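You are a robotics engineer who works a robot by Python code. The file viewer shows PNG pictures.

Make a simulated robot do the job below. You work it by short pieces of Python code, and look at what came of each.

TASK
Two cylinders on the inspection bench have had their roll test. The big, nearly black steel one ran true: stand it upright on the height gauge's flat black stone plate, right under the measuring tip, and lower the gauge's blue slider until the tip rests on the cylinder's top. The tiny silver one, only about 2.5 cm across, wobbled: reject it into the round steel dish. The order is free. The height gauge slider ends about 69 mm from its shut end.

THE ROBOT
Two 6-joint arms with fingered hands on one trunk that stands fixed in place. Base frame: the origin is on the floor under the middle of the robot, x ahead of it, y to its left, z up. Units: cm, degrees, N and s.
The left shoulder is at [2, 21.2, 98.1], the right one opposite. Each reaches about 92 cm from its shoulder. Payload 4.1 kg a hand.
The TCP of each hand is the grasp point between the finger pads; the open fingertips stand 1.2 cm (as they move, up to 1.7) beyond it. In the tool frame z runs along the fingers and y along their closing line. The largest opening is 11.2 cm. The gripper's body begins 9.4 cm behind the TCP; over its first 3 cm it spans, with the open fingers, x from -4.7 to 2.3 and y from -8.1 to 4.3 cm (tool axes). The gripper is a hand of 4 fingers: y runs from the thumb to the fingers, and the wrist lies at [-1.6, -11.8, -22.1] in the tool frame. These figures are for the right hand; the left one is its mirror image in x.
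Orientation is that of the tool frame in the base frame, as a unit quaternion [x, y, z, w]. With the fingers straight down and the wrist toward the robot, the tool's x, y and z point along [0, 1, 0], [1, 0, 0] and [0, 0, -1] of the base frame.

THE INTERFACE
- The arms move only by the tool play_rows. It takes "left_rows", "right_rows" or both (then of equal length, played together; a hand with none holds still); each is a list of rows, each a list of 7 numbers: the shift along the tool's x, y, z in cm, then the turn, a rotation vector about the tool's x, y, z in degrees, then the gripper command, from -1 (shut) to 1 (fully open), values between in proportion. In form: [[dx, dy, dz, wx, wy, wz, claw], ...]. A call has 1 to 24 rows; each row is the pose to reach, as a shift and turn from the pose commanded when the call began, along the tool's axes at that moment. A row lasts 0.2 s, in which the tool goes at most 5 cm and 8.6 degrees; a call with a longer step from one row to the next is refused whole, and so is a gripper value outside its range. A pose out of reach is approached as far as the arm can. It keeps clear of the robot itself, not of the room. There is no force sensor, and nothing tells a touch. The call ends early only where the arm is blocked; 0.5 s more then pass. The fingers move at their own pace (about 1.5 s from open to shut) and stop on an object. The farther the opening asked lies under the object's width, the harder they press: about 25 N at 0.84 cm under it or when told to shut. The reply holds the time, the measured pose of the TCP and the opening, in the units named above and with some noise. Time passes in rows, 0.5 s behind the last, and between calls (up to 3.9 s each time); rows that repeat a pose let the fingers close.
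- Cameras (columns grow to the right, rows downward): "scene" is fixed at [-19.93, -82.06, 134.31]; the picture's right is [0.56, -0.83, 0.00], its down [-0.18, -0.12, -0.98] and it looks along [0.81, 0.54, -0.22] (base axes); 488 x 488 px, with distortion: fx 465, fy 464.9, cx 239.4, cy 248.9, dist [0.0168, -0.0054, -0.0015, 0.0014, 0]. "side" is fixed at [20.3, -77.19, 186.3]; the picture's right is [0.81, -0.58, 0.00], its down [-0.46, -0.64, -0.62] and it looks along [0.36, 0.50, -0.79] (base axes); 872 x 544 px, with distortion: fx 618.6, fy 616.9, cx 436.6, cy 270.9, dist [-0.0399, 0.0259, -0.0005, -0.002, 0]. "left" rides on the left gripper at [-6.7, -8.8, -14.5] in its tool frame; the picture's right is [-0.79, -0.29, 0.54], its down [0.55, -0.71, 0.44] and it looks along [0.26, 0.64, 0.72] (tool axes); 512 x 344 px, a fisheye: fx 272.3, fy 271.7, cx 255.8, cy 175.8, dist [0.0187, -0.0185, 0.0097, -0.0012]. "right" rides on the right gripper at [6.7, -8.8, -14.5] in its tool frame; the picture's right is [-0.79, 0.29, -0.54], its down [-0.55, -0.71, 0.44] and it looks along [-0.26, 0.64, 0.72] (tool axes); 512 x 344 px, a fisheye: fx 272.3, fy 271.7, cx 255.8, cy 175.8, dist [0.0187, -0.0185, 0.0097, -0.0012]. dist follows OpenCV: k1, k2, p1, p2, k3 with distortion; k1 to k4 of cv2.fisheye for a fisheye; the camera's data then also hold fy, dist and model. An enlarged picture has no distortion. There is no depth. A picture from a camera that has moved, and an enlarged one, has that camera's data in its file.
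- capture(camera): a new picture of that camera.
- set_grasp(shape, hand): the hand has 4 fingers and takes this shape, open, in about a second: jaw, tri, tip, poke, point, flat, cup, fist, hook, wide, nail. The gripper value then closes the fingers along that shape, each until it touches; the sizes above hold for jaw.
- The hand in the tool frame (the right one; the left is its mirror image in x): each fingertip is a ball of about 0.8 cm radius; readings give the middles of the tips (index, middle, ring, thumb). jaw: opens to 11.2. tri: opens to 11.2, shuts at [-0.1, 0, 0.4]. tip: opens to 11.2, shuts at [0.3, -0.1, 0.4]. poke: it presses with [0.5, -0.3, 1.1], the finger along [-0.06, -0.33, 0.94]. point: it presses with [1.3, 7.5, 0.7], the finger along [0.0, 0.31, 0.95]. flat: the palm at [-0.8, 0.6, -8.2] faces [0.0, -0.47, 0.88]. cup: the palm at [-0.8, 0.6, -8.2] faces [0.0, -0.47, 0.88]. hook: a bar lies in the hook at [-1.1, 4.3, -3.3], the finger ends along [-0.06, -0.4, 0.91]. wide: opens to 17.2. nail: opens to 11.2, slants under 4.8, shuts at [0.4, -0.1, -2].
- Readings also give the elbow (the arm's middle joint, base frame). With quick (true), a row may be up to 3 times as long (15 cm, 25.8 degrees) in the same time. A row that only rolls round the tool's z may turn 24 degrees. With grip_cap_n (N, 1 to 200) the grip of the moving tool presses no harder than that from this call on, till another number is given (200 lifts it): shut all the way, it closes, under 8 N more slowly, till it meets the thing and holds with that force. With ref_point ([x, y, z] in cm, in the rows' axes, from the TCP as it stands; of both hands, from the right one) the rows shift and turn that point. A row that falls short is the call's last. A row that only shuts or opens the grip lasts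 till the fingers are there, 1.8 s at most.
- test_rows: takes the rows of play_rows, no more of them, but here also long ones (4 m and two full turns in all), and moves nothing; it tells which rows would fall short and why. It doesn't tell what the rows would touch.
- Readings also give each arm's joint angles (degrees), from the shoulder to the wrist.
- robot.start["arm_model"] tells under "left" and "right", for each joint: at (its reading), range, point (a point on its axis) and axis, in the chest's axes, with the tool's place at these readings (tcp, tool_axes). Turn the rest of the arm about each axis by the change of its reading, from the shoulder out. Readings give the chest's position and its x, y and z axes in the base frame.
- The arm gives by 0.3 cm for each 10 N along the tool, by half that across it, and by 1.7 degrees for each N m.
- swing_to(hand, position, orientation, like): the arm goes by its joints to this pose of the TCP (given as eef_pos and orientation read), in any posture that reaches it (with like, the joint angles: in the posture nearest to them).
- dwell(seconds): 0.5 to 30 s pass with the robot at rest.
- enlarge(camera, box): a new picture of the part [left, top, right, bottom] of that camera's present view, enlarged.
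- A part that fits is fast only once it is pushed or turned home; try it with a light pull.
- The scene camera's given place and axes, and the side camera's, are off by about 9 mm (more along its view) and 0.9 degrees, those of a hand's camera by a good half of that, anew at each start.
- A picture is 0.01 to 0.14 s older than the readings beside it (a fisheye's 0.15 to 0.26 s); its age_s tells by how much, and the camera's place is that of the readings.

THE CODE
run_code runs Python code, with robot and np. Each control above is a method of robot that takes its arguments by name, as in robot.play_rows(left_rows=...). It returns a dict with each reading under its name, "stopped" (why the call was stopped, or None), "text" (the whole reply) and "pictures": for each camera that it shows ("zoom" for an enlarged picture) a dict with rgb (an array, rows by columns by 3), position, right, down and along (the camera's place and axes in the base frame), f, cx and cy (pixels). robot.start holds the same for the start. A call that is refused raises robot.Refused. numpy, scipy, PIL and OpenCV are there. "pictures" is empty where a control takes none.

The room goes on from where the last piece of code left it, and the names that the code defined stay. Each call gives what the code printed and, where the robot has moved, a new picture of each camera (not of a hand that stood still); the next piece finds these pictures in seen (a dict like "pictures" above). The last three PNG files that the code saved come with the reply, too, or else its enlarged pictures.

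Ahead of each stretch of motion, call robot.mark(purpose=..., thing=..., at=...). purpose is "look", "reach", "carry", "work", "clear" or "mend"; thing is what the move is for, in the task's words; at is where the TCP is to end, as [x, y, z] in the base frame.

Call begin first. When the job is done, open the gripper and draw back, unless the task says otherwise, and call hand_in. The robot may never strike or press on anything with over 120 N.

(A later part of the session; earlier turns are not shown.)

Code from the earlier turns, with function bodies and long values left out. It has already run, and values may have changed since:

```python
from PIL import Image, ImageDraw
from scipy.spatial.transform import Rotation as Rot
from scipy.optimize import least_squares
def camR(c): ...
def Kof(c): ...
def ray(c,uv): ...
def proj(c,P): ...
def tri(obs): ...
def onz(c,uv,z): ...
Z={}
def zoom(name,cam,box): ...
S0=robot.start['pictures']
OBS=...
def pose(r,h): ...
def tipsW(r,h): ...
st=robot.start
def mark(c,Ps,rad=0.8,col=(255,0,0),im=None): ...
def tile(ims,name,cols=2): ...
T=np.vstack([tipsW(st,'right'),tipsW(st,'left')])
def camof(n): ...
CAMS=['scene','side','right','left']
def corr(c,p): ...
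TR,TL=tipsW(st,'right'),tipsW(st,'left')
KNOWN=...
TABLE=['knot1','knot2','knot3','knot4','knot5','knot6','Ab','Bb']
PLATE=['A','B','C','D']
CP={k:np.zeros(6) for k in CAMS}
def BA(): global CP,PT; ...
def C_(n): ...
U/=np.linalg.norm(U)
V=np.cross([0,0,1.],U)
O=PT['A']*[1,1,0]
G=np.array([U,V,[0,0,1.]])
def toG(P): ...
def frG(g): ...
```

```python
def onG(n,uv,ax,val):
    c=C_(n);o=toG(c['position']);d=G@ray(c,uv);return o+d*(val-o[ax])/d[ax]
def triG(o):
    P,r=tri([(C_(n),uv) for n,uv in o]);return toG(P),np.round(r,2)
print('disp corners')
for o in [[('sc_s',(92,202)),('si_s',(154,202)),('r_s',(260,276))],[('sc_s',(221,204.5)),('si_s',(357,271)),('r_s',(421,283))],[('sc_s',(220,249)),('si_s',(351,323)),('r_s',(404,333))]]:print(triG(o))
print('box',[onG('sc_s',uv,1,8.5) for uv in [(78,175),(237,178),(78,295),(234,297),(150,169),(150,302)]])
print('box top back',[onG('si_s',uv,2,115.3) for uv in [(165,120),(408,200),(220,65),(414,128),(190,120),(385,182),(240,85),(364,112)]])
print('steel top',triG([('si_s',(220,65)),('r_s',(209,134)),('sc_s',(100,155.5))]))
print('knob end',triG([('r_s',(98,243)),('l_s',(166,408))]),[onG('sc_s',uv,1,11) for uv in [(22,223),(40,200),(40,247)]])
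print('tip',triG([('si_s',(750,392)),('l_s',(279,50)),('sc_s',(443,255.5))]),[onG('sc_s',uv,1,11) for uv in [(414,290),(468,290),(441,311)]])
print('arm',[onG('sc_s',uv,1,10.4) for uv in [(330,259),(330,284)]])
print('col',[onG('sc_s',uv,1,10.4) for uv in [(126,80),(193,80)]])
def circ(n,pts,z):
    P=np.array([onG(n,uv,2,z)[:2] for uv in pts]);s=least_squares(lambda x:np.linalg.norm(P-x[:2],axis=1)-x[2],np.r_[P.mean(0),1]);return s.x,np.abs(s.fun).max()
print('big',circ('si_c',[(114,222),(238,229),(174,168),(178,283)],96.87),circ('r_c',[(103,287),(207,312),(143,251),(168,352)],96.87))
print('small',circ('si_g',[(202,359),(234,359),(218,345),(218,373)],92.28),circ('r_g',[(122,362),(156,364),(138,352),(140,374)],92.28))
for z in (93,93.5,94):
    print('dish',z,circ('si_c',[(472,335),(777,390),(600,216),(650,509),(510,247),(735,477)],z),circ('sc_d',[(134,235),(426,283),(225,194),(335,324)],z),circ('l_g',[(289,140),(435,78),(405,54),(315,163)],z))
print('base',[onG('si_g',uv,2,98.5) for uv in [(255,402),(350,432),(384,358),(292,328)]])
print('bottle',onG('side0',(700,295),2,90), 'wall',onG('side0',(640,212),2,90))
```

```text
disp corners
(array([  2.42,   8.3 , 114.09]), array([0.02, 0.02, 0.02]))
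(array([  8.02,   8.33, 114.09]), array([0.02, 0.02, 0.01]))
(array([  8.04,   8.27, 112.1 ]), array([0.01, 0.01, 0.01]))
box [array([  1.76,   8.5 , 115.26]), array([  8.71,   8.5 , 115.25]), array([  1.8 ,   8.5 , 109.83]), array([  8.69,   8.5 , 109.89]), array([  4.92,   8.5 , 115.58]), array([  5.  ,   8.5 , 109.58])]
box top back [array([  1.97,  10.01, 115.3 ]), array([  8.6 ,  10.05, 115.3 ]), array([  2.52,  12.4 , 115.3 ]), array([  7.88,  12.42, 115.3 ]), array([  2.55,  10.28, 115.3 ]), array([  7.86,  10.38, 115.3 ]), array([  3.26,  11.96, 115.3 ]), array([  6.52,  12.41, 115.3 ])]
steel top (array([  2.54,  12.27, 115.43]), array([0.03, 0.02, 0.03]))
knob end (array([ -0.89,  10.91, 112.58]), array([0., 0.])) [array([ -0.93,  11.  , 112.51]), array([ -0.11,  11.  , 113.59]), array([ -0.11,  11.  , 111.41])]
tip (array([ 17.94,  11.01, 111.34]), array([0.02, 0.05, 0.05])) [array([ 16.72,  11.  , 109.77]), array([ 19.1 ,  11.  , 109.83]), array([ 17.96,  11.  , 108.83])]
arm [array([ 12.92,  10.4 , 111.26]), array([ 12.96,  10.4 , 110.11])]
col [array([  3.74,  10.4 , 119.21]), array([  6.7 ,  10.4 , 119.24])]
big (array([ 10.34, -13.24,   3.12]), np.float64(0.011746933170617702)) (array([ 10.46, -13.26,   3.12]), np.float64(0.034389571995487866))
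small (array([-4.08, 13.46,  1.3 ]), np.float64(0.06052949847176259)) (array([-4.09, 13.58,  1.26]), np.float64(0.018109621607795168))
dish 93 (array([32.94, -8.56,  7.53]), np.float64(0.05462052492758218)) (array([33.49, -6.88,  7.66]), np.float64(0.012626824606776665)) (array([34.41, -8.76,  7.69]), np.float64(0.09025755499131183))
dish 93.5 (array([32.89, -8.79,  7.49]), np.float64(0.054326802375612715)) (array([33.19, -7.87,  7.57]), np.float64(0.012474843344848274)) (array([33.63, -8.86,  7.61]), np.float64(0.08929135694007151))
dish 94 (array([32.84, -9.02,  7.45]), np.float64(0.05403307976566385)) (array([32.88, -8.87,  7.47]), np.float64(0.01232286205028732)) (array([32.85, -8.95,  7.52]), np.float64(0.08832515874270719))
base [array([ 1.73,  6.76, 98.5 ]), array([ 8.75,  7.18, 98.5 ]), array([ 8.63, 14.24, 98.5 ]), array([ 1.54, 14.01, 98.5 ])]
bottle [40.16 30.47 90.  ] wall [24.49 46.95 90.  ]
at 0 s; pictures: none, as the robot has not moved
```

```python
AM=st['arm_model'];CH=np.array([0,0,98.1])
def FK(q,h='right'):
    m=AM[h];R=np.eye(3);t=np.zeros(3);pts=[]
    for i in range(7):
        p=np.array(m['point'][i]);pts.append(R@p+t+CH)
        a=np.array(m['axis'][i])
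        if np.linalg.norm(a)<.5: continue
        Ri=Rot.from_rotvec(a/np.linalg.norm(a)*np.radians(q[i]-m['at'][i])).as_matrix()
        t=R@(p-Ri@p)+t;R=R@Ri
    return R@np.array(m['tcp'])+t+CH,Rot.from_matrix(R@np.array(m['tool_axes']).T),np.array(pts)
IDX=[0,1,3,4,5,6]
def IK(p,R,q0,h='right'):
    rg=np.array(AM[h]['range'])[IDX]
    def full(x): q=np.zeros(7);q[IDX]=x;return q
    def f(x):
        pp,RR,_=FK(full(x),h);return np.r_[pp-p,(RR*R.inv()).as_rotvec()*30]
    s=least_squares(f,np.clip(np.array(q0)[IDX],rg[:,0]+.01,rg[:,1]-.01),bounds=(rg[:,0],rg[:,1]))
    return full(s.x),np.linalg.norm(s.fun)
def RG(y,z):
    # tool orientation from tool y and z given in gauge axes
    z=np.array(z,float)@G;z/=np.linalg.norm(z);y=np.array(y,float)@G;y-=z*(y@z);y/=np.linalg.norm(y)
    return Rot.from_matrix(np.c_[np.cross(y,z),y,z])
def sd(a):return np.sin(np.radians(a))
def cd(a):return np.cos(np.radians(a))
def Rdown(yaw,lean=0,pitch=0):
    # yaw: closing line right of v; lean about tool y (+: fingers point to the ring side)
    return RG([sd(yaw),cd(yaw),0],[0,0,-1])*Rot.from_euler('y',-lean,degrees=True)*Rot.from_euler('x',-pitch,degrees=True)
def Rside(yaw,pitch):
    return RG([cd(yaw),-sd(yaw),0],[sd(yaw)*cd(pitch),cd(yaw)*cd(pitch),-sd(pitch)])
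q0=np.array(st['right_joint angles'])
print('start',toG(st['right_eef_pos']),G@pose(st,'right')[1].as_matrix())
print('left',toG(st['left_eef_pos']),FK(st['left_joint angles'],'left')[2])
def show(name,g,R,q=q0):
    q,e=IK(frG(g),R,q);pts=FK(q)[2]
    print(name,'q',q.round(0),'e%.2f'%e,'elbow',pts[3].round(0),'wrist',pts[5].round(0),'wG',toG(pts[5]).round(0));return q
for yaw in (0,20,40,60,90):
    for lean in (0,20,35):
        show(f'small {yaw} {lean}',[-4.1,13.5,91.3],Rdown(yaw,lean))
for yaw in (30,60,90):
    for lean in (-20,0,20): show(f'dish {yaw} {lean}',[32.86,-8.95,92],Rdown(yaw,lean))
for yaw in (0,20,40):
    for p in (15,30,45): show(f'big {yaw} {p}',[10.38,-13.25,94.5],Rside(yaw,p))
for yaw in (0,10):
    for p in (15,30,45): show(f'place {yaw} {p}',[17.93,11,99.2],Rside(yaw,p))
for p in (0,15,30):
    for z in (113.6,106.5): show(f'slider {p}',[5.2,8.8,z],Rside(0,p))
```

```text
start [ -7.77 -23.02 125.47] [[-0.51  0.86  0.  ]
 [ 0.86  0.51  0.  ]
 [ 0.    0.   -1.  ]]
left [-33.96  -7.07 125.45] [[  2.    15.66  82.96]
 [  2.    21.19  98.1 ]
 [  2.84  23.1  109.07]
 [  6.22  24.21 135.14]
 [  9.87  17.23 140.79]
 [ 22.47   3.14 147.6 ]
 [ 26.1    1.01 142.02]]
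small 0 0 q [ -6.  38.   0.  82.  -7.  28. -24.] e0.00 elbow [ 28. -28. 124.] wrist [ 55. -28. 113.] wG [ -2.   2. 113.]
small 0 20 q [ -6.  34.   0. 106. -96.  16.  52.] e0.00 elbow [ 26. -29. 126.] wrist [ 51. -21. 113.] wG [-10.   2. 113.]
small 0 35 q [  -7.   35.    0.  112. -123.   30.   72.] e0.00 elbow [ 26. -28. 126.] wrist [ 48. -16. 110.] wG [-15.   2. 110.]
small 20 0 q [ -7.  35.   0.  98. -56.  18.  41.] e0.00 elbow [ 26. -28. 126.] wrist [ 53. -24. 113.] wG [ -7.   2. 113.]
small 20 20 q [-11.  37.   0. 104. -92.  32.  68.] e0.00 elbow [ 27. -26. 126.] wrist [ 52. -16. 113.] wG [-14.   4. 113.]
small 20 35 q [ -14.   41.    0.  106. -102.   46.   72.] e0.00 elbow [ 28. -24. 125.] wrist [ 51. -11. 110.] wG [-19.   6. 110.]
small 40 0 q [ -9.  36.   0. 102. -79.  28.  81.] e0.00 elbow [ 26. -27. 126.] wrist [ 52. -20. 113.] wG [-10.   3. 113.]
small 40 20 q [-16.  42.   0.  97. -81.  48.  76.] e0.00 elbow [ 29. -23. 124.] wrist [ 54. -12. 113.] wG [-16.   8. 113.]
small 40 35 q [-19.  48.   0.  92. -84.  62.  72.] e0.00 elbow [ 31. -19. 122.] wrist [ 55.  -7. 110.] wG [-20.  12. 110.]
small 60 0 q [-13.  39.   0.  99. -77.  43.  98.] e0.00 elbow [ 28. -25. 125.] wrist [ 53. -16. 113.] wG [-14.   6. 113.]
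small 60 20 q [-19.  49.   0.  84. -70.  64.  82.] e0.00 elbow [ 31. -19. 122.] wrist [ 57.  -9. 113.] wG [-17.  13. 113.]
small 60 35 q [-21.  58.   0.  71. -71.  78.  71.] e0.00 elbow [ 33. -16. 118.] wrist [ 60.  -4. 110.] wG [-20.  17. 110.]
small 90 0 q [-18.  47.   0.  84. -64.  66. 113.] e0.00 elbow [ 30. -20. 122.] wrist [ 57. -11. 113.] wG [-16.  12. 113.]
small 90 20 q [-19.  65.   0.  51. -58.  91.  87.] e0.00 elbow [ 35. -15. 114.] wrist [ 64.  -7. 113.] wG [-16.  20. 113.]
small 90 35 q [-19.  80.   0.  23. -63. 106.  66.] e2.09 elbow [ 37. -11. 105.] wrist [ 66.  -5. 110.] wG [-17.  22. 110.]
dish 30 -20 q [ 36.  59.   0.   9.  20.  75. -33.] e4.85 elbow [ 29. -45. 106.] wrist [ 46. -68. 111.] wG [ 29. -25. 111.]
dish 30 0 q [  43.   54.    0.   26. -164.  -60.  128.] e1.53 elbow [ 26. -48. 108.] wrist [ 49. -65. 113.] wG [ 27. -21. 113.]
dish 30 20 q [ 25.  42.   0.  57. -25.  32. -22.] e0.00 elbow [ 27. -41. 118.] wrist [ 51. -57. 113.] wG [ 22. -16. 113.]
dish 60 -20 q [  44.   49.    0.   38. -162.  -48.  159.] e0.00 elbow [ 24. -49. 111.] wrist [ 48. -65. 112.] wG [ 27. -23. 112.]
dish 60 0 q [ 25.  46.   0.  47. -25.  42.  12.] e0.00 elbow [ 28. -41. 116.] wrist [ 52. -59. 114.] wG [ 23. -16. 114.]
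dish 60 20 q [ 21.  46.   0.  59. -59.  43.  33.] e0.00 elbow [ 29. -39. 116.] wrist [ 56. -52. 113.] wG [ 20. -10. 113.]
dish 90 -20 q [ 28.  38.   0.  70. -46.  26.  67.] e0.00 elbow [ 25. -42. 119.] wrist [ 49. -58. 112.] wG [ 21. -18. 112.]
dish 90 0 q [ 22.  48.   0.  52. -52.  50.  60.] e0.00 elbow [ 30. -39. 115.] wrist [ 55. -54. 114.] wG [ 21. -11. 114.]
dish 90 20 q [ 17.  64.   0.  24. -60.  72.  45.] e1.21 elbow [ 35. -35. 107.] wrist [ 61. -50. 113.] wG [ 20.  -4. 113.]
big 0 15 q [ 38.  20.   0. 142. -28. -66.  69.] e0.00 elbow [ 15. -42. 126.] wrist [ 23. -46.  99.] wG [ -1. -35.  99.]
big 0 30 q [ 31.  12.   0. 138. -16. -43.  59.] e0.00 elbow [ 12. -39. 130.] wrist [ 25. -45. 104.] wG [ -1. -33. 104.]
big 0 45 q [ 23.   8.   0. 126.  15. -19.  26.] e0.00 elbow [ 10. -37. 131.] wrist [ 28. -44. 109.] wG [ -1. -30. 109.]
big 20 15 q [ 21.  23.   0. 144.  10. -75.  61.] e0.00 elbow [ 19. -38. 127.] wrist [ 25. -38.  99.] wG [ -8. -30.  99.]
big 20 30 q [ 17.  14.   0. 136.  26. -51.  41.] e0.00 elbow [ 14. -37. 130.] wrist [ 26. -37. 104.] wG [ -8. -28. 104.]
big 20 45 q [ 16.  10.   0. 123.  58. -33.   0.] e0.00 elbow [ 12. -36. 131.] wrist [ 29. -37. 109.] wG [ -6. -25. 109.]
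big 40 15 q [  8.  29.   0. 136.  42. -82.  58.] e0.00 elbow [ 23. -34. 126.] wrist [ 29. -30.  99.] wG [-13. -22.  99.]
big 40 30 q [ 13.   6.   0. 127. -97.  43. 172.] e13.95 elbow [  9. -35. 132.] wrist [ 36. -36. 119.] wG [ -4. -19. 119.]
big 40 45 q [ 11.  10.   0. 129. -96.  49. 172.] e7.56 elbow [ 12. -35. 131.] wrist [ 37. -34. 116.] wG [ -5. -17. 116.]
place 0 15 q [ 13.  37.   0.  95.  -1. -34.  61.] e0.00 elbow [ 27. -36. 122.] wrist [ 48. -41. 103.] wG [  6. -11. 103.]
place 0 30 q [13. 35.  0. 77. 61. -7. -9.] e0.00 elbow [ 25. -36. 123.] wrist [ 50. -40. 109.] wG [  6.  -9. 109.]
place 0 45 q [  16.   33.    0.   92. -124.   13.  168.] e0.00 elbow [ 24. -37. 123.] wrist [ 52. -39. 114.] wG [  6.  -6. 114.]
place 10 15 q [  9.  37.   0.  93.  22. -37.  45.] e0.00 elbow [ 27. -34. 123.] wrist [ 48. -37. 103.] wG [  2.  -8. 103.]
place 10 30 q [  9.  35.   0.  79.  67. -20.  -9.] e0.00 elbow [ 26. -35. 123.] wrist [ 50. -36. 109.] wG [  3.  -7. 109.]
place 10 45 q [  11.   34.    0.   94. -115.   26.  168.] e0.00 elbow [ 25. -36. 124.] wrist [ 53. -35. 114.] wG [  3.  -4. 114.]
slider 0 q [ -2.  19.   0. 114.  13. -47.  60.] e0.00 elbow [ 17. -32. 130.] wrist [ 40. -31. 112.] wG [ -7. -13. 112.]
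slider 0 q [  1.  27.   0. 120.   7. -60.  66.] e0.00 elbow [ 22. -32. 128.] wrist [ 40. -31. 105.] wG [ -7. -13. 105.]
slider 15 q [ -3.  15.   0. 103.  41. -24.  25.] e0.00 elbow [ 15. -32. 131.] wrist [ 40. -31. 118.] wG [ -7. -13. 118.]
slider 15 q [ -1.  21.   0. 113.  23. -37.  44.] e0.00 elbow [ 19. -32. 130.] wrist [ 40. -31. 111.] wG [ -7. -13. 111.]
slider 30 q [   2.   13.    0.  109. -115.   20.  172.] e2.29 elbow [ 14. -34. 131.] wrist [ 43. -30. 126.] wG [ -6. -10. 126.]
slider 30 q [   4.   17.    0.  110. -116.   20.  172.] e5.44 elbow [ 16. -34. 130.] wrist [ 44. -30. 122.] wG [ -5.  -9. 122.]
at 0 s; pictures: none, as the robot has not moved
```

```python
SM=frG([-4.1,13.5,91.7])
robot.mark(purpose='reach',thing='tiny silver cylinder',at=SM.round(1).tolist())
r=robot.set_grasp(shape='tip',hand='right')
print(r['text'])
zoom('sc_t','scene',[100,90,250,240])
zoom('si_t','side',[200,220,400,360])
zoom('l_t','left',[380,200,512,344])
```

```text
time: 0.9
left_eef_pos: [31.81, -4.21, 125.45]
left_orientation: [0.868, 0.497, 0.001, 0.0]
left_gripper_width: 11.16
left_shape: jaw
left_fingertips: [[-1.21, 6.28, 0.44], [1.06, 6.38, 0.42], [3.36, 6.39, 0.02], [-0.04, -6.39, 0.23]]
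left_joint angles: [-66.8, 11.1, 0.0, 83.4, -29.5, 73.6, 36.3]
left_elbow: [5.99, 24.49, 134.78]
right_eef_pos: [30.61, -34.85, 125.47]
right_orientation: [0.867, 0.497, 0.0, 0.0]
right_gripper_width: 11.21
right_shape: tip
right_fingertips: [[1.2, 6.23, 0.34], [-1.06, -1.53, -3.29], [-2.61, -1.95, -3.89], [0.04, -6.41, 0.19]]
right_joint angles: [-37.6, -16.7, 0.0, 97.2, -49.5, 92.2, 56.6]
right_elbow: [-3.42, -37.87, 130.99]
chest position: [0.05, 0.02, 97.97]
chest axes: [[1.0, 0.0, 0.0], [0.0, 1.0, 0.0], [0.0, 0.0, 1.0]]
at 1 s; pictures: scene, side, 022_zoom.png, 023_zoom.png, 024_zoom.png
```

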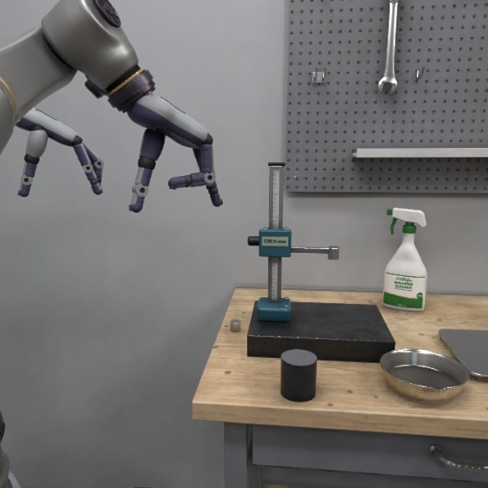

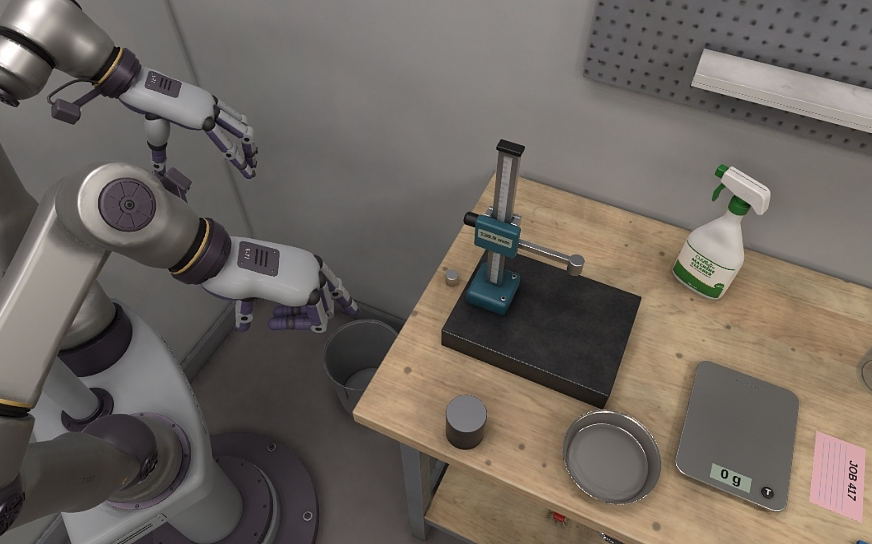

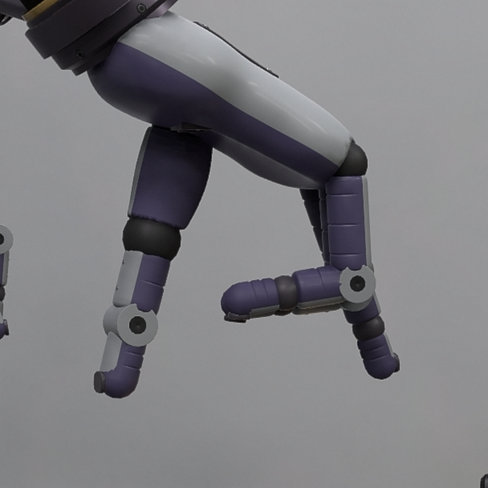

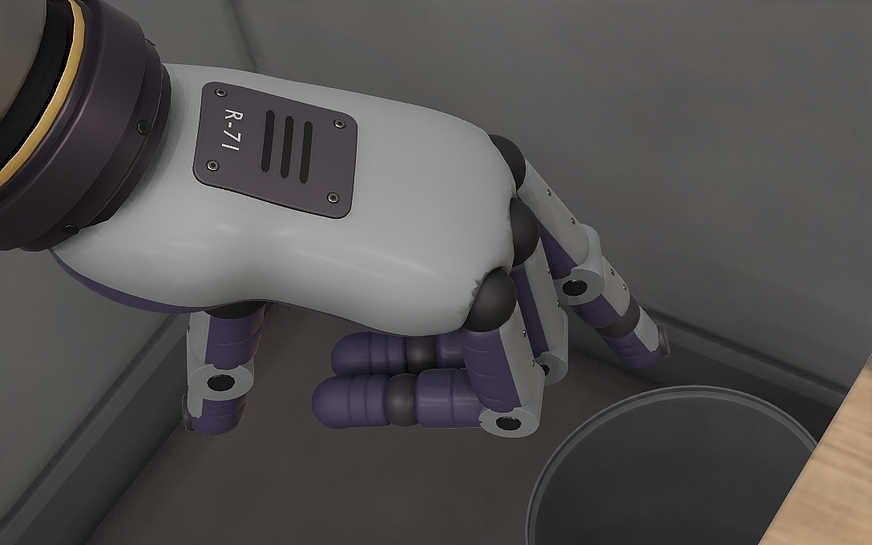

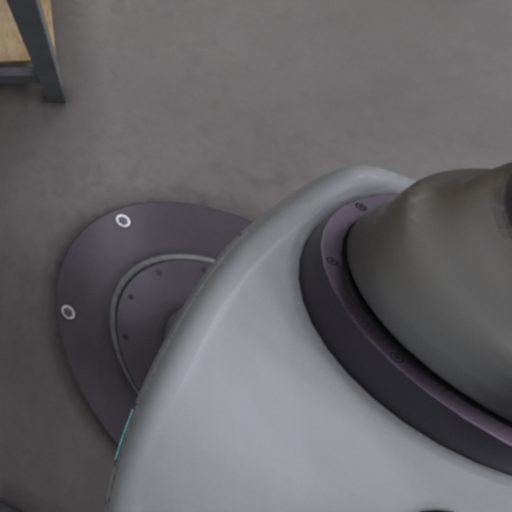

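```python
p0,R0=pose(r,'right')
def triT(o,p=p0,R=R0):
    P,e=tri([(C_(n),uv) for n,uv in o]);return R.inv().apply(P-p),np.round(e,2)
print('ringPIP',triT([('sc_t',(357,285)),('si_t',(508,424))]))
print('ringMCP',triT([('sc_t',(347,162)),('si_t',(490,300))]))
print('idxPIP',triT([('sc_h',(357,207)),('si_t',(574,288))]))
print('ringPIP open',triT([('sc_h',(420,192)),('si_hr',(682,293))]))
print('thumbIP',triT([('sc_t',(136,324)),('si_t',(221,382))]))
print('ringtip',triT([('sc_t',(240,299)),('si_t',(338,402))]))
def onT(n,uv,x):
    c=C_(n);o=R0.inv().apply(c['position']-p0);d=R0.inv().apply(ray(c,uv));return o+d*(x-o[0])/d[0]
print('midPIP',onT('si_t',(543,370),-2.0))
print('back of hand',[onT('sc_t',uv,-2) for uv in [(350,135),(270,70),(180,20),(90,75),(60,65),(140,125)]])
# left camera body, as seen from the side camera
pl,Rl=pose(st,'left');zoom('si_cam','side',[30,70,230,220])
im=mark(C_('si_cam'),[pl+Rl.apply([-6.7,-8.8,-14.5]),p0+R0.apply([6.7,-8.8,-14.5])],1.0);im.save('a.png')
```

```text
ringPIP (array([-4.11,  3.11, -3.81]), array([0.06, 0.06]))
ringMCP (array([-3.34,  3.24, -8.86]), array([0.14, 0.14]))
idxPIP (array([ 0.3 ,  4.87, -3.99]), array([0.02, 0.02]))
ringPIP open (array([-4.37,  6.04, -4.88]), array([0.04, 0.04]))
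thumbIP (array([-0.73, -5.62, -2.2 ]), array([0.04, 0.04]))
ringtip (array([-2.62, -1.72, -3.32]), array([0.14, 0.14]))
midPIP [-2.    3.92 -3.27]
back of hand [array([ -2.  ,   3.77, -10.04]), array([ -2.  ,   0.25, -12.68]), array([ -2.  ,  -3.5 , -14.56]), array([ -2.  ,  -7.26, -12.34]), array([ -2.  ,  -8.42, -12.7 ]), array([ -2.  ,  -5.35, -10.42])]
at 1 s; pictures: a.png
```

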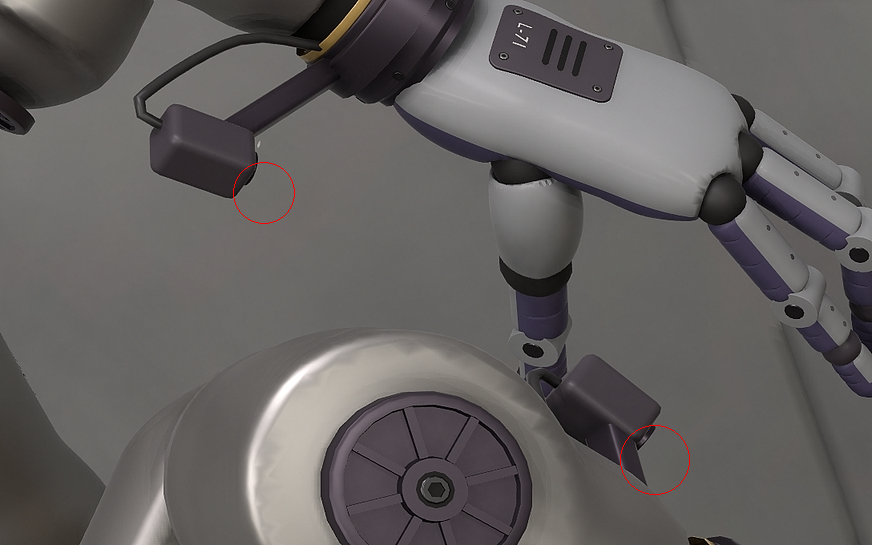

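```python
from scipy.interpolate import CubicSpline, PchipInterpolator
from scipy.spatial.transform import RotationSpline, Slerp
CMD=[p0.copy(),R0,1.0];QN=np.array(r['right_joint angles'])
def path(wps,vmax=4.0,wmax=7.0,n=None,start=None):
    # wps: (pos base, Rot, claw); smooth path from the commanded pose, eased at both ends
    W=[tuple(start or CMD)]+list(wps)
    s=[0]
    for a,b in zip(W,W[1:]): s.append(s[-1]+max(np.linalg.norm(b[0]-a[0])/vmax,np.degrees((b[1]*a[1].inv()).magnitude())/wmax,.2))
    s=np.array(s);P=PchipInterpolator(s,np.array([w[0] for w in W]));Rr=PchipInterpolator(s,np.array([(W[0][1].inv()*w[1]).as_rotvec() for w in W]))
    n=n or int(np.ceil(s[-1]))+2
    k=np.arange(n)+.5;v=np.minimum(1,np.minimum(k/2.0,(n-k)/2.5));t=np.cumsum(v)/v.sum()*s[-1]
    return [(P(x),W[0][1]*Rot.from_rotvec(Rr(x)),float(np.interp(x,s,[w[2] for w in W]))) for x in t]
def rows(tr):
    p,R,_=CMD
    return [[*map(float,R.inv().apply(a-p)),*map(float,np.degrees((R.inv()*b).as_rotvec())),float(c)] for a,b,c in tr]
def play(tr,**kw):
    global CMD,QN,last
    last=robot.play_rows(right_rows=rows(tr),**kw);CMD=list(tr[-1]);QN=np.array(last['right_joint angles'])
    p,R=pose(last,'right')
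    print('stopped',last['stopped'],'t',last['time'],'G',toG(p),'err',G@(p-CMD[0]),'rot',G@np.degrees((R*CMD[1].inv()).as_rotvec()),'w',last['right_gripper_width'],'q',QN)
    print('tips',last['right_fingertips'],'\n',toG(tipsW(last,'right')))
    return last
def cap(a,b,r,n=5): return [(*x,r) for x in np.linspace(a,b,n)]
def handS(shape,claw):
    h=(claw+1)/2*5.6+.8;S=[]
    f=(claw+1)/2
    def finger(x0,x1,z): 
        pip=np.array([x0,3.2+2.6*f,-4.2]);return cap([x0,3.1,-9.2],pip,1.2,4)+cap(pip,[x1,h,z],.9,4)[1:-1]+[(x1,h,z,.85)]
    S+=finger(1.2,.7+.5*f,.4)
    if shape=='tip':
        S+=cap([-3.3,3.2,-8.9],[-3.3,3.15,-3.85],1.2,4)+cap([-3.3,3.15,-3.85],[-2.6,-1.95,-3.9],.95)+cap([-1.1,3.2,-9.3],[-1.15,3.8,-3.3],1.2,4)+cap([-1.15,3.8,-3.3],[-1.06,-1.5,-3.3],.95)
    else: S+=finger(-1.1,-1.1,.4)+finger(-3.4,-2.9-.5*f,0)
    S+=[(0,-h,.25,.85)]+cap([0,-h+.3-.8*(1-f),-2.2],[0,-4.5,-6],1.2,3)+cap([0,-4.5,-6.5],[0,-4,-10],1.7,3)
    for x in (-3,-1.2,.5): S+=cap([x,2,-10],[x,-5.5,-13.5],2.1,5)
    S+=cap([-1.6,-7.5,-15.5],[-1.6,-11.8,-22.1],4.0,4)+[(-1.6,-11.8,-22.1,5.5),(7.3,-10.3,-16.2,2.4)]
    return np.array(S)
def dbox(P,lo,hi):
    q=np.maximum(np.array(lo)-P,P-np.array(hi));return np.linalg.norm(np.maximum(q,0),axis=1)+np.minimum(q.max(1),0)
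def dcyl(P,c,r,z0,z1):
    q=np.c_[np.linalg.norm(P[:,:2]-c,axis=1)-r,np.maximum(z0-P[:,2],P[:,2]-z1)];return np.linalg.norm(np.maximum(q,0),axis=1)+np.minimum(q.max(1),0)
LS=handS('jaw',1);LS[:,0]*=-1;LW=np.c_[toG(pl+Rl.apply(LS[:,:3])),LS[:,3]]
STATE=dict(drop=0,big=(10.38,-13.25,90.05))
def scene(P):
    d=STATE['drop'];b=STATE['big']
    return dict(bench=dbox(P,[-8.3,-18,86],[120,47,90.05]),plate=dbox(P,[0,0,90],[29.75,21.6,94.72]),base=dbox(P,[1.6,7,94],[8.8,14.2,98.5]),
     col=dbox(P,[3.5,10.3,98],[6.9,12.3,129.6]),box=dbox(P,[1.76,8.3,109.6-d],[8.7,10.2,115.5-d]),sleeve=dbox(P,[2.5,10.2,109.6-d],[7.9,12.4,115.5-d]),
     knob=dbox(P,[-.9,9.9,111.45-d],[2.5,12.1,113.65-d]),arm=dbox(P,[7.9,10.4,110.1-d],[17,11.6,111.3-d]),tip=dcyl(P,[17.93,11],1.2,108.72-d,111.37-d),
     big=dcyl(P,b[:2],3.12,b[2],b[2]+6.85),rim=np.hypot(np.linalg.norm(P[:,:2]-[32.86,-8.95],axis=1)-7.4,np.maximum(P[:,2]-94,0)),
     left=(np.linalg.norm(P[:,None]-LW[None,:,:3],axis=2)-LW[:,3]).min(1))
def check(tr,shape,verbose=True,q=None):
    q=QN if q is None else q;best={};pp=CMD
    for i,(p,R,c) in enumerate(tr):
        q,e=IK(p,R,q);pts=FK(q)[2];S=handS(shape,c)
        P=np.vstack([toG(p+R.apply(S[:,:3])),toG(np.linspace(pts[3],pts[5],6))]);rad=np.r_[S[:,3],[6]*6]
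        D={k:(v-rad).min() for k,v in scene(P).items()}
        for k in D:
            if k not in best or D[k]<best[k][0]: best[k]=(round(float(D[k]),1),i)
        k=min(D,key=D.get)
        if verbose: print(i,toG(p).round(1),'step %.1f %.1f'%(np.linalg.norm(p-pp[0]),np.degrees((R*pp[1].inv()).magnitude())),'c%.2f'%c,q.round(0),'e%.1f'%e,k,'%.1f'%D[k])
        pp=(p,R)
    print({k:v for k,v in best.items() if v[0]<8});return q
RS=Rdown(30,25);PIN=np.array([.4,-.1,.45])
gS=frG([-4.1,13.5,91.4])-RS.apply(PIN)
print(G@RS.as_matrix())
pre=gS+frG([-1.5,0,6])-O
tr=path([(frG([-9,-3,109]),Rdown(42,12),.4),(pre,RS,-.05)])
check(tr+[(gS,RS,-.05)],'tip')
print(robot.test_rows(right_rows=rows(tr+[(gS,RS,-.05)]))['text'])
```

```text
[[-0.78  0.5   0.37]
 [ 0.45  0.87 -0.21]
 [-0.42  0.   -0.91]]
0 [ -7.9 -22.3 124.8] step 1.0 0.8 c0.98 [-37. -16.   0.  99. -49.  91.  57.] e0.0 left 14.0
1 [ -8.4 -20.1 122.8] step 3.0 2.4 c0.91 [-36. -15.   0. 102. -49.  86.  58.] e0.0 left 12.5
2 [ -8.8 -17.1 120.2] step 4.0 3.2 c0.82 [-34. -12.   0. 107. -50.  80.  58.] e0.0 left 9.7
3 [ -9.2 -14.1 117.7] step 3.9 3.2 c0.73 [-32.  -9.   0. 110. -51.  74.  59.] e0.0 left 7.0
4 [ -9.3 -11.1 115.2] step 3.9 3.2 c0.64 [-31.  -5.   0. 112. -53.  69.  60.] e0.0 left 4.3
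5 [ -9.3  -8.  112.8] step 3.9 3.2 c0.55 [-29.  -1.   0. 113. -55.  64.  61.] e0.0 left 2.4
6 [ -9.2  -5.  110.5] step 3.9 3.2 c0.46 [-28.   4.   0. 114. -58.  60.  62.] e0.0 left 1.0
7 [ -8.9  -1.9 108.2] step 3.8 3.2 c0.37 [-26.   9.   0. 113. -62.  57.  63.] e0.0 left 2.2
8 [ -8.4   1.2 105.9] step 3.9 3.3 c0.28 [-24.  15.   0. 111. -65.  54.  64.] e0.0 left 2.2
9 [ -7.8   4.4 103.8] step 3.9 3.4 c0.19 [-23.  20.   0. 108. -69.  52.  64.] e0.0 left 2.2
10 [ -7.1   7.6 101.6] step 3.9 3.5 c0.11 [-22.  26.   0. 105. -72.  51.  63.] e0.0 left 1.8
11 [-6.2 10.9 99.6] step 4.0 3.5 c0.02 [-21.  32.   0. 100. -75.  50.  62.] e0.0 left 1.9
12 [-5.6 12.8 98.4] step 2.4 2.2 c-0.03 [-20.  36.   0.  96. -77.  50.  61.] e0.0 left 2.1
13 [-5.4 13.5 98. ] step 0.8 0.7 c-0.05 [-20.  37.   0.  95. -77.  50.  60.] e0.0 left 2.3
14 [-3.9 13.5 92. ] step 6.2 0.0 c-0.05 [-15.  40.   0. 100. -88.  45.  71.] e0.0 bench 0.3
{'bench': (0.3, 14), 'plate': (1.2, 14), 'base': (1.9, 14), 'col': (4.6, 14), 'box': (5.1, 10), 'sleeve': (5.8, 10), 'knob': (3.1, 10), 'left': (1.0, 6)}
every row is in reach
right fingertips at the last pose, as now bent (base frame): [[70.7, -19.7, 91.1], [62.9, -20.1, 95.4], [62.5, -21.3, 96.5], [58.0, -20.5, 91.8]]
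at 1 s; pictures: scene, side
```

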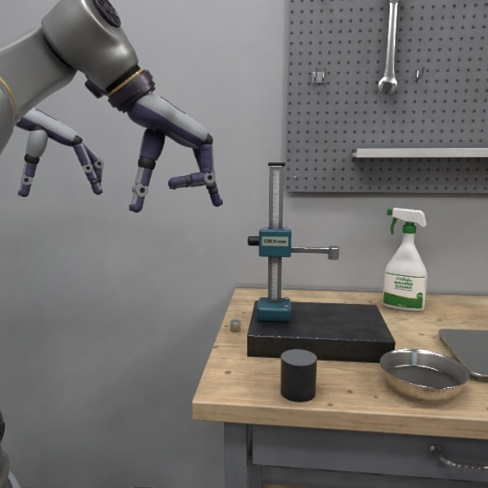

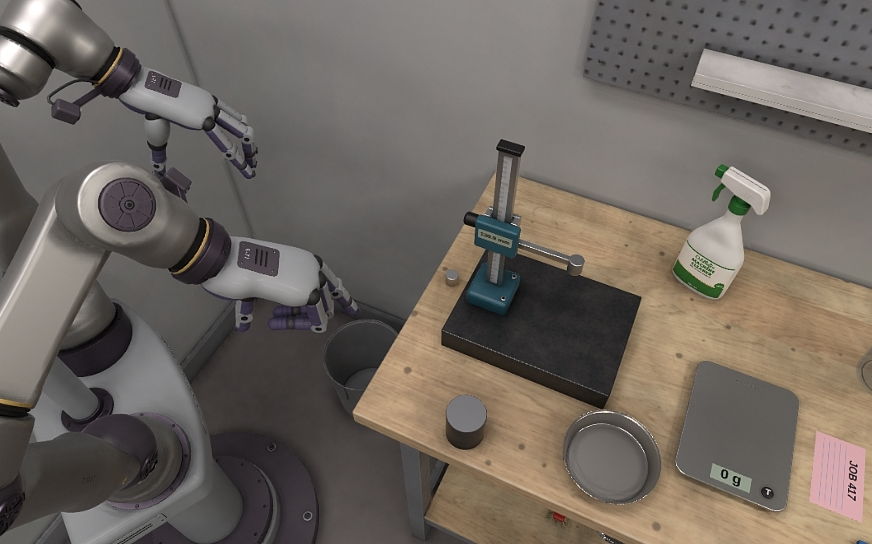

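```python
def check(tr,shape,verbose=True,q=None):
    q=QN if q is None else q;best={};pp=CMD
    for i,(p,R,c) in enumerate(tr):
        q,e=IK(p,R,q);pts=FK(q)[2];S=handS(shape,c)
        P=np.vstack([toG(p+R.apply(S[:,:3])),toG(np.linspace(pts[3],pts[4],3)),toG(np.linspace(pts[4],pts[5],6))]);rad=np.r_[S[:,3],[7]*3,[6]*6]
        D={k:(v-rad).min() for k,v in scene(P).items()}
        for k in D:
            if k not in best or D[k]<best[k][0]: best[k]=(round(float(D[k]),1),i)
        k=min(D,key=D.get)
        if verbose: print(i,toG(p).round(1),'step %.1f %.1f'%(np.linalg.norm(p-pp[0]),np.degrees((R*pp[1].inv()).magnitude())),'c%.2f'%c,q.round(0),'e%.1f'%e,k,'%.1f'%D[k])
        pp=(p,R)
    print({k:v for k,v in best.items() if v[0]<8});return q
for yaw,lean in [(30,25),(20,25),(15,25),(10,25),(20,20),(15,20)]:
    RS=Rdown(yaw,lean);gS=frG([-4.1,13.5,91.4])-RS.apply(PIN);pre=gS+frG([-1.0,0,5])-O
    tr=path([(frG([-6.5,-3,107]),Rdown(yaw+8,lean*.45),.3),(pre,RS,-.05)])
    print(yaw,lean,check(tr+[(gS,RS,-.05)],'tip',False))
```

```text
{'bench': (0.3, 14), 'plate': (1.2, 14), 'base': (1.9, 14), 'col': (4.5, 11), 'box': (4.0, 10), 'sleeve': (4.7, 10), 'knob': (2.0, 10), 'left': (2.5, 13)}
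30 25 [-14.92  40.33   0.    99.95 -87.67  45.15  70.78]
{'bench': (0.3, 14), 'plate': (1.4, 14), 'base': (2.4, 14), 'col': (5.0, 11), 'box': (4.3, 9), 'sleeve': (5.1, 10), 'knob': (2.3, 10), 'left': (3.9, 13)}
20 25 [-12.27  37.55   0.   103.94 -94.21  36.9   67.74]
{'bench': (0.3, 14), 'plate': (1.6, 14), 'base': (2.7, 14), 'col': (5.2, 10), 'box': (4.4, 9), 'sleeve': (5.4, 10), 'knob': (2.5, 10), 'left': (4.6, 13)}
15 25 [-10.79  36.36   0.   105.39 -97.41  32.67  65.99]
{'bench': (0.3, 14), 'plate': (1.7, 14), 'base': (3.1, 14), 'col': (5.4, 10), 'box': (4.5, 9), 'sleeve': (5.6, 10), 'knob': (2.7, 10), 'left': (5.5, 13)}
10 25 [  -9.24   35.31    0.    106.47 -100.45   28.36   64.04]
{'bench': (0.4, 14), 'plate': (1.1, 14), 'base': (2.0, 14), 'col': (4.6, 11), 'box': (3.9, 10), 'sleeve': (4.7, 10), 'knob': (1.7, 10), 'left': (4.9, 13)}
20 20 [-11.    36.54   0.   103.29 -90.06  32.36  65.6 ]
{'bench': (0.4, 14), 'plate': (1.2, 14), 'base': (2.3, 14), 'col': (4.8, 11), 'box': (4.1, 9), 'sleeve': (4.9, 10), 'knob': (1.9, 10), 'left': (5.7, 13)}
15 20 [ -9.69  35.6    0.   104.28 -91.77  28.22  62.5 ]
at 1 s; pictures: none, as the robot has not moved
```

```python
RS=Rdown(15,25);gS=frG([-4.1,13.5,91.4])-RS.apply(PIN);pre=gS+frG([-1.2,0,5])-O
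tr=path([(frG([-7,-3,107]),Rdown(23,11),.3),(pre,RS,-.05)])
check(tr,'tip',False);print(robot.test_rows(right_rows=rows(tr))['text'])
robot.mark(purpose='reach',thing='tiny silver cylinder',at=gS.round(1).tolist())
play(tr);
```

```text
{'bench': (5.3, 13), 'plate': (4.2, 13), 'base': (4.8, 13), 'col': (5.5, 11), 'box': (4.8, 9), 'sleeve': (5.7, 10), 'knob': (2.9, 10), 'left': (4.5, 13)}
every row is in reach
right fingertips at the last pose, as now bent (base frame): [[69.8, -17.0, 96.1], [62.3, -19.4, 100.4], [62.2, -20.7, 101.5], [57.7, -21.0, 96.8]]
stopped None t 4.2 G [-5.08 13.69 96.92] err [ 0.03  0.14 -0.06] rot [-0.12  0.13 -0.25] w 4.92 q [-15.7  33.3   0.  101.7 -83.5  36.   53.9]
tips [[0.93, 2.83, 0.43], [-1.19, -1.69, -3.72], [-2.72, -2.24, -4.7], [0.02, -3.36, 0.29]] 
 [[ -4.97  16.59  96.13]
 [ -5.99  12.2  100.8 ]
 [ -5.19  11.41 102.33]
 [ -5.86  10.42  96.66]]
at 4 s; pictures: scene, right, side
```

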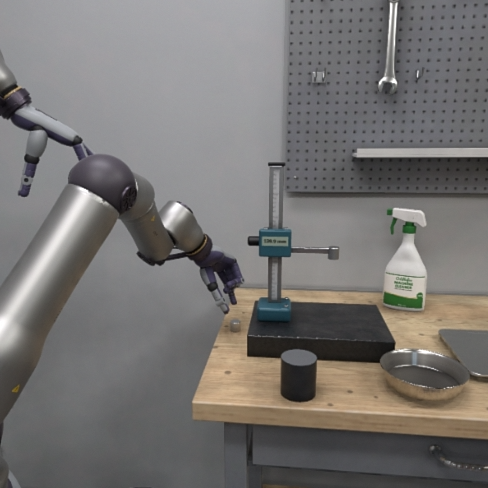

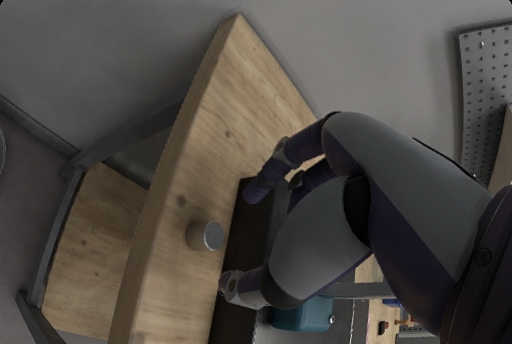

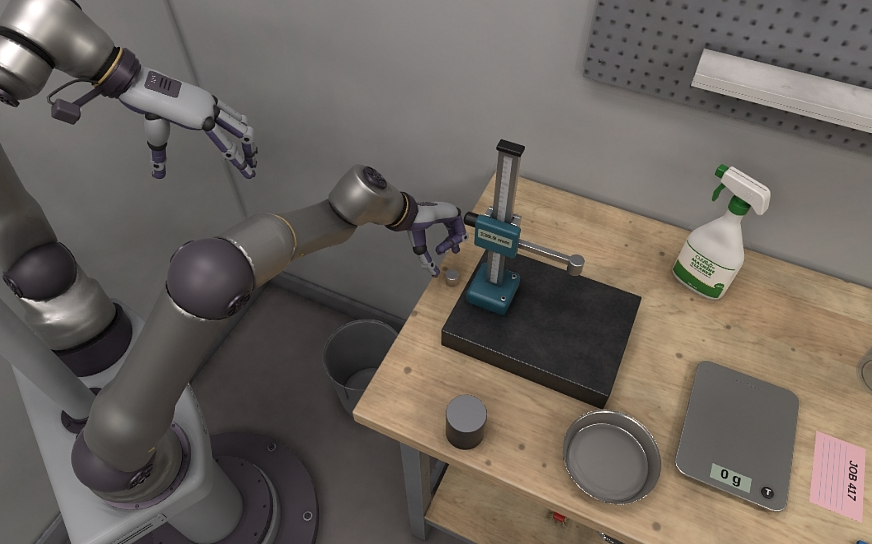

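```python
zoom('r_1','right',[160,170,300,310]);zoom('sc_1','scene',[195,265,275,345]);zoom('si_1','side',[395,215,515,290])
def ring(c,cen,rad,z,im=None,col=(0,255,0)):
    im=im or Image.fromarray(c['rgb']).copy();d=ImageDraw.Draw(im)
    a=np.linspace(0,2*np.pi,25);P=frG(np.c_[cen[0]+rad*np.cos(a),cen[1]+rad*np.sin(a),a*0+z])
    for u,v in proj(c,P): d.ellipse([u-1,v-1,u+1,v+1],fill=col)
    return im
T=tipsW(last,'right')[[0,3]]
ims=[ring(C_(n),(-4.1,13.5),1.27,92.28,mark(C_(n),T,.7)) for n in ['r_1','sc_1','si_1']]
tile(ims[:2],'a.png');ims[2].save('b.png')
```

```text
at 4 s; pictures: a.png, b.png
```

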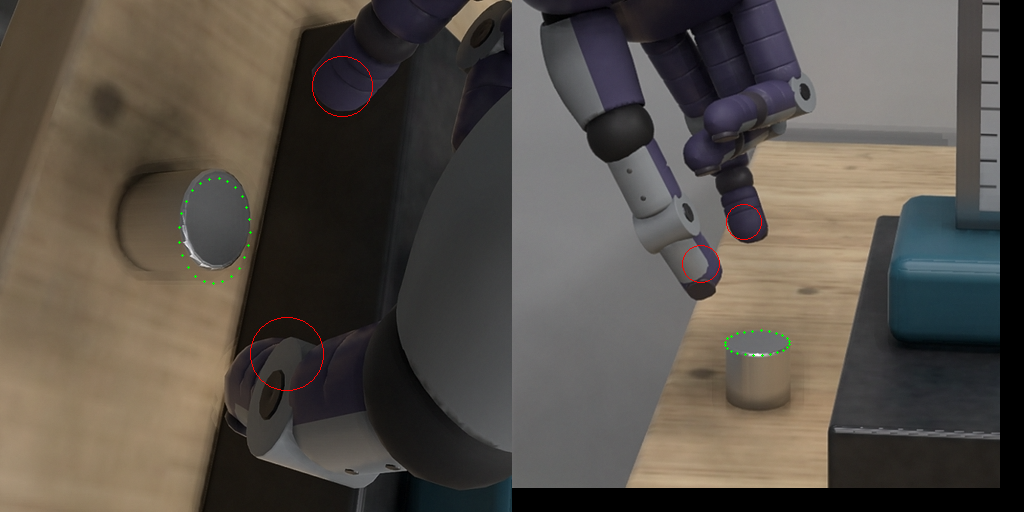

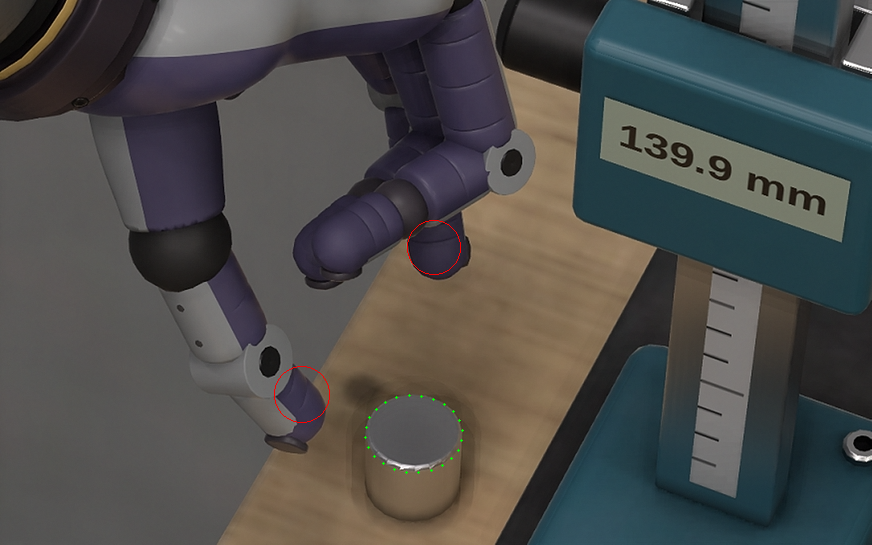

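```python
p1,R1=pose(last,'right')
for nm,o in dict(thumb=[('si_1',(298,418)),('sc_1',(188,276)),('r_1',(258,378))],nail=[('si_1',(286,444)),('sc_1',(190,292))],thumbIP=[('si_1',(269,361)),('sc_1',(176,213))],idx=[('si_1',(437,251)),('sc_1',(233,224)),('r_1',(342,83))],ringPIP=[('si_1',(511,162)),('sc_1',(293,92))]).items():
    print(nm,triG(o),triT(o,p1,R1))
print(triG([('r_1',(216,218)),('sc_1',(246,342)),('si_1',(413,432))]),onG('r_1',(216,218),2,92.28))
```

```text
thumb (array([-5.86, 10.  , 96.2 ]), array([0.07, 0.11, 0.13])) (array([ 0.11, -3.76,  0.75]), array([0.07, 0.11, 0.13]))
nail (array([-5.73,  9.29, 95.98]), array([0.06, 0.06])) (array([-0.08, -4.41,  1.09]), array([0.06, 0.06]))
thumbIP (array([-6.21,  9.36, 99.05]), array([0.03, 0.03])) (array([-0.93, -4.48, -1.9 ]), array([0.03, 0.03]))
idx (array([-4.92, 16.67, 96.02]), array([0.06, 0.03, 0.05])) (array([0.95, 2.92, 0.54]), array([0.06, 0.03, 0.05]))
ringPIP (array([ -2.44,  15.43, 101.99]), array([0.03, 0.03])) (array([-4.03,  2.36, -3.72]), array([0.03, 0.03]))
(array([-4.15, 13.73, 92.2 ]), array([0.07, 0.05, 0.1 ])) [-4.22 13.78 92.28]
at 4 s; pictures: none, as the robot has not moved
```

```python
PIN=np.array([.42,-.28,.42]);RS=Rdown(15,25,4)
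gS=frG([-4.12,13.58,91.38])-RS.apply(PIN)
tr=path([(gS,RS,-.15)],n=5)
check(tr,'tip')
tr+=[(gS,RS,-.15),(gS,RS,-1)]
robot.mark(purpose='reach',thing='tiny silver cylinder',at=gS.round(1).tolist())
play(tr,grip_cap_n=10)
zoom('r_2','right',[160,170,300,310]);zoom('sc_2','scene',[195,275,275,355]);zoom('si_2','side',[395,230,515,305])
```

```text
0 [-5.  13.6 96.5] step 0.5 0.4 c-0.06 [-15.  33.   0. 103. -86.  35.  56.] e0.0 plate 4.0
1 [-4.7 13.6 95.2] step 1.4 1.1 c-0.09 [-13.  34.   0. 105. -93.  33.  62.] e0.0 bench 3.6
2 [-4.2 13.7 93.4] step 1.8 1.4 c-0.12 [ -11.   34.    0.  107. -102.   31.   70.] e0.0 bench 1.9
3 [-4.  13.8 92.3] step 1.1 0.9 c-0.14 [  -9.   35.    0.  108. -108.   31.   75.] e0.0 bench 0.9
4 [-3.9 13.8 92. ] step 0.4 0.3 c-0.15 [  -8.   35.    0.  108. -110.   30.   76.] e0.0 bench 0.5
{'bench': (0.5, 4), 'plate': (1.8, 4), 'base': (2.8, 4), 'col': (5.5, 4), 'box': (7.5, 0), 'sleeve': (7.4, 0), 'knob': (5.2, 0), 'left': (4.8, 0)}
stopped None t 7.3 G [-3.96 13.72 91.87] err [-0.1  -0.05 -0.08] rot [-0.25  0.18 -0.31] w 1.97 q [  -8.6   35.3    0.   108.2 -109.2   30.5   75.8]
tips [[0.85, 1.63, 0.51], [-1.13, -2.01, -4.54], [-2.7, -2.37, -5.65], [-0.14, -1.88, 0.2]] 
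 [[-4.11 15.48 91.15]
 [-5.36 11.72 96.34]
 [-4.54 11.05 97.98]
 [-4.2  11.85 91.64]]
at 7 s; pictures: scene, right, side, 036_zoom.png, 037_zoom.png, 038_zoom.png
```

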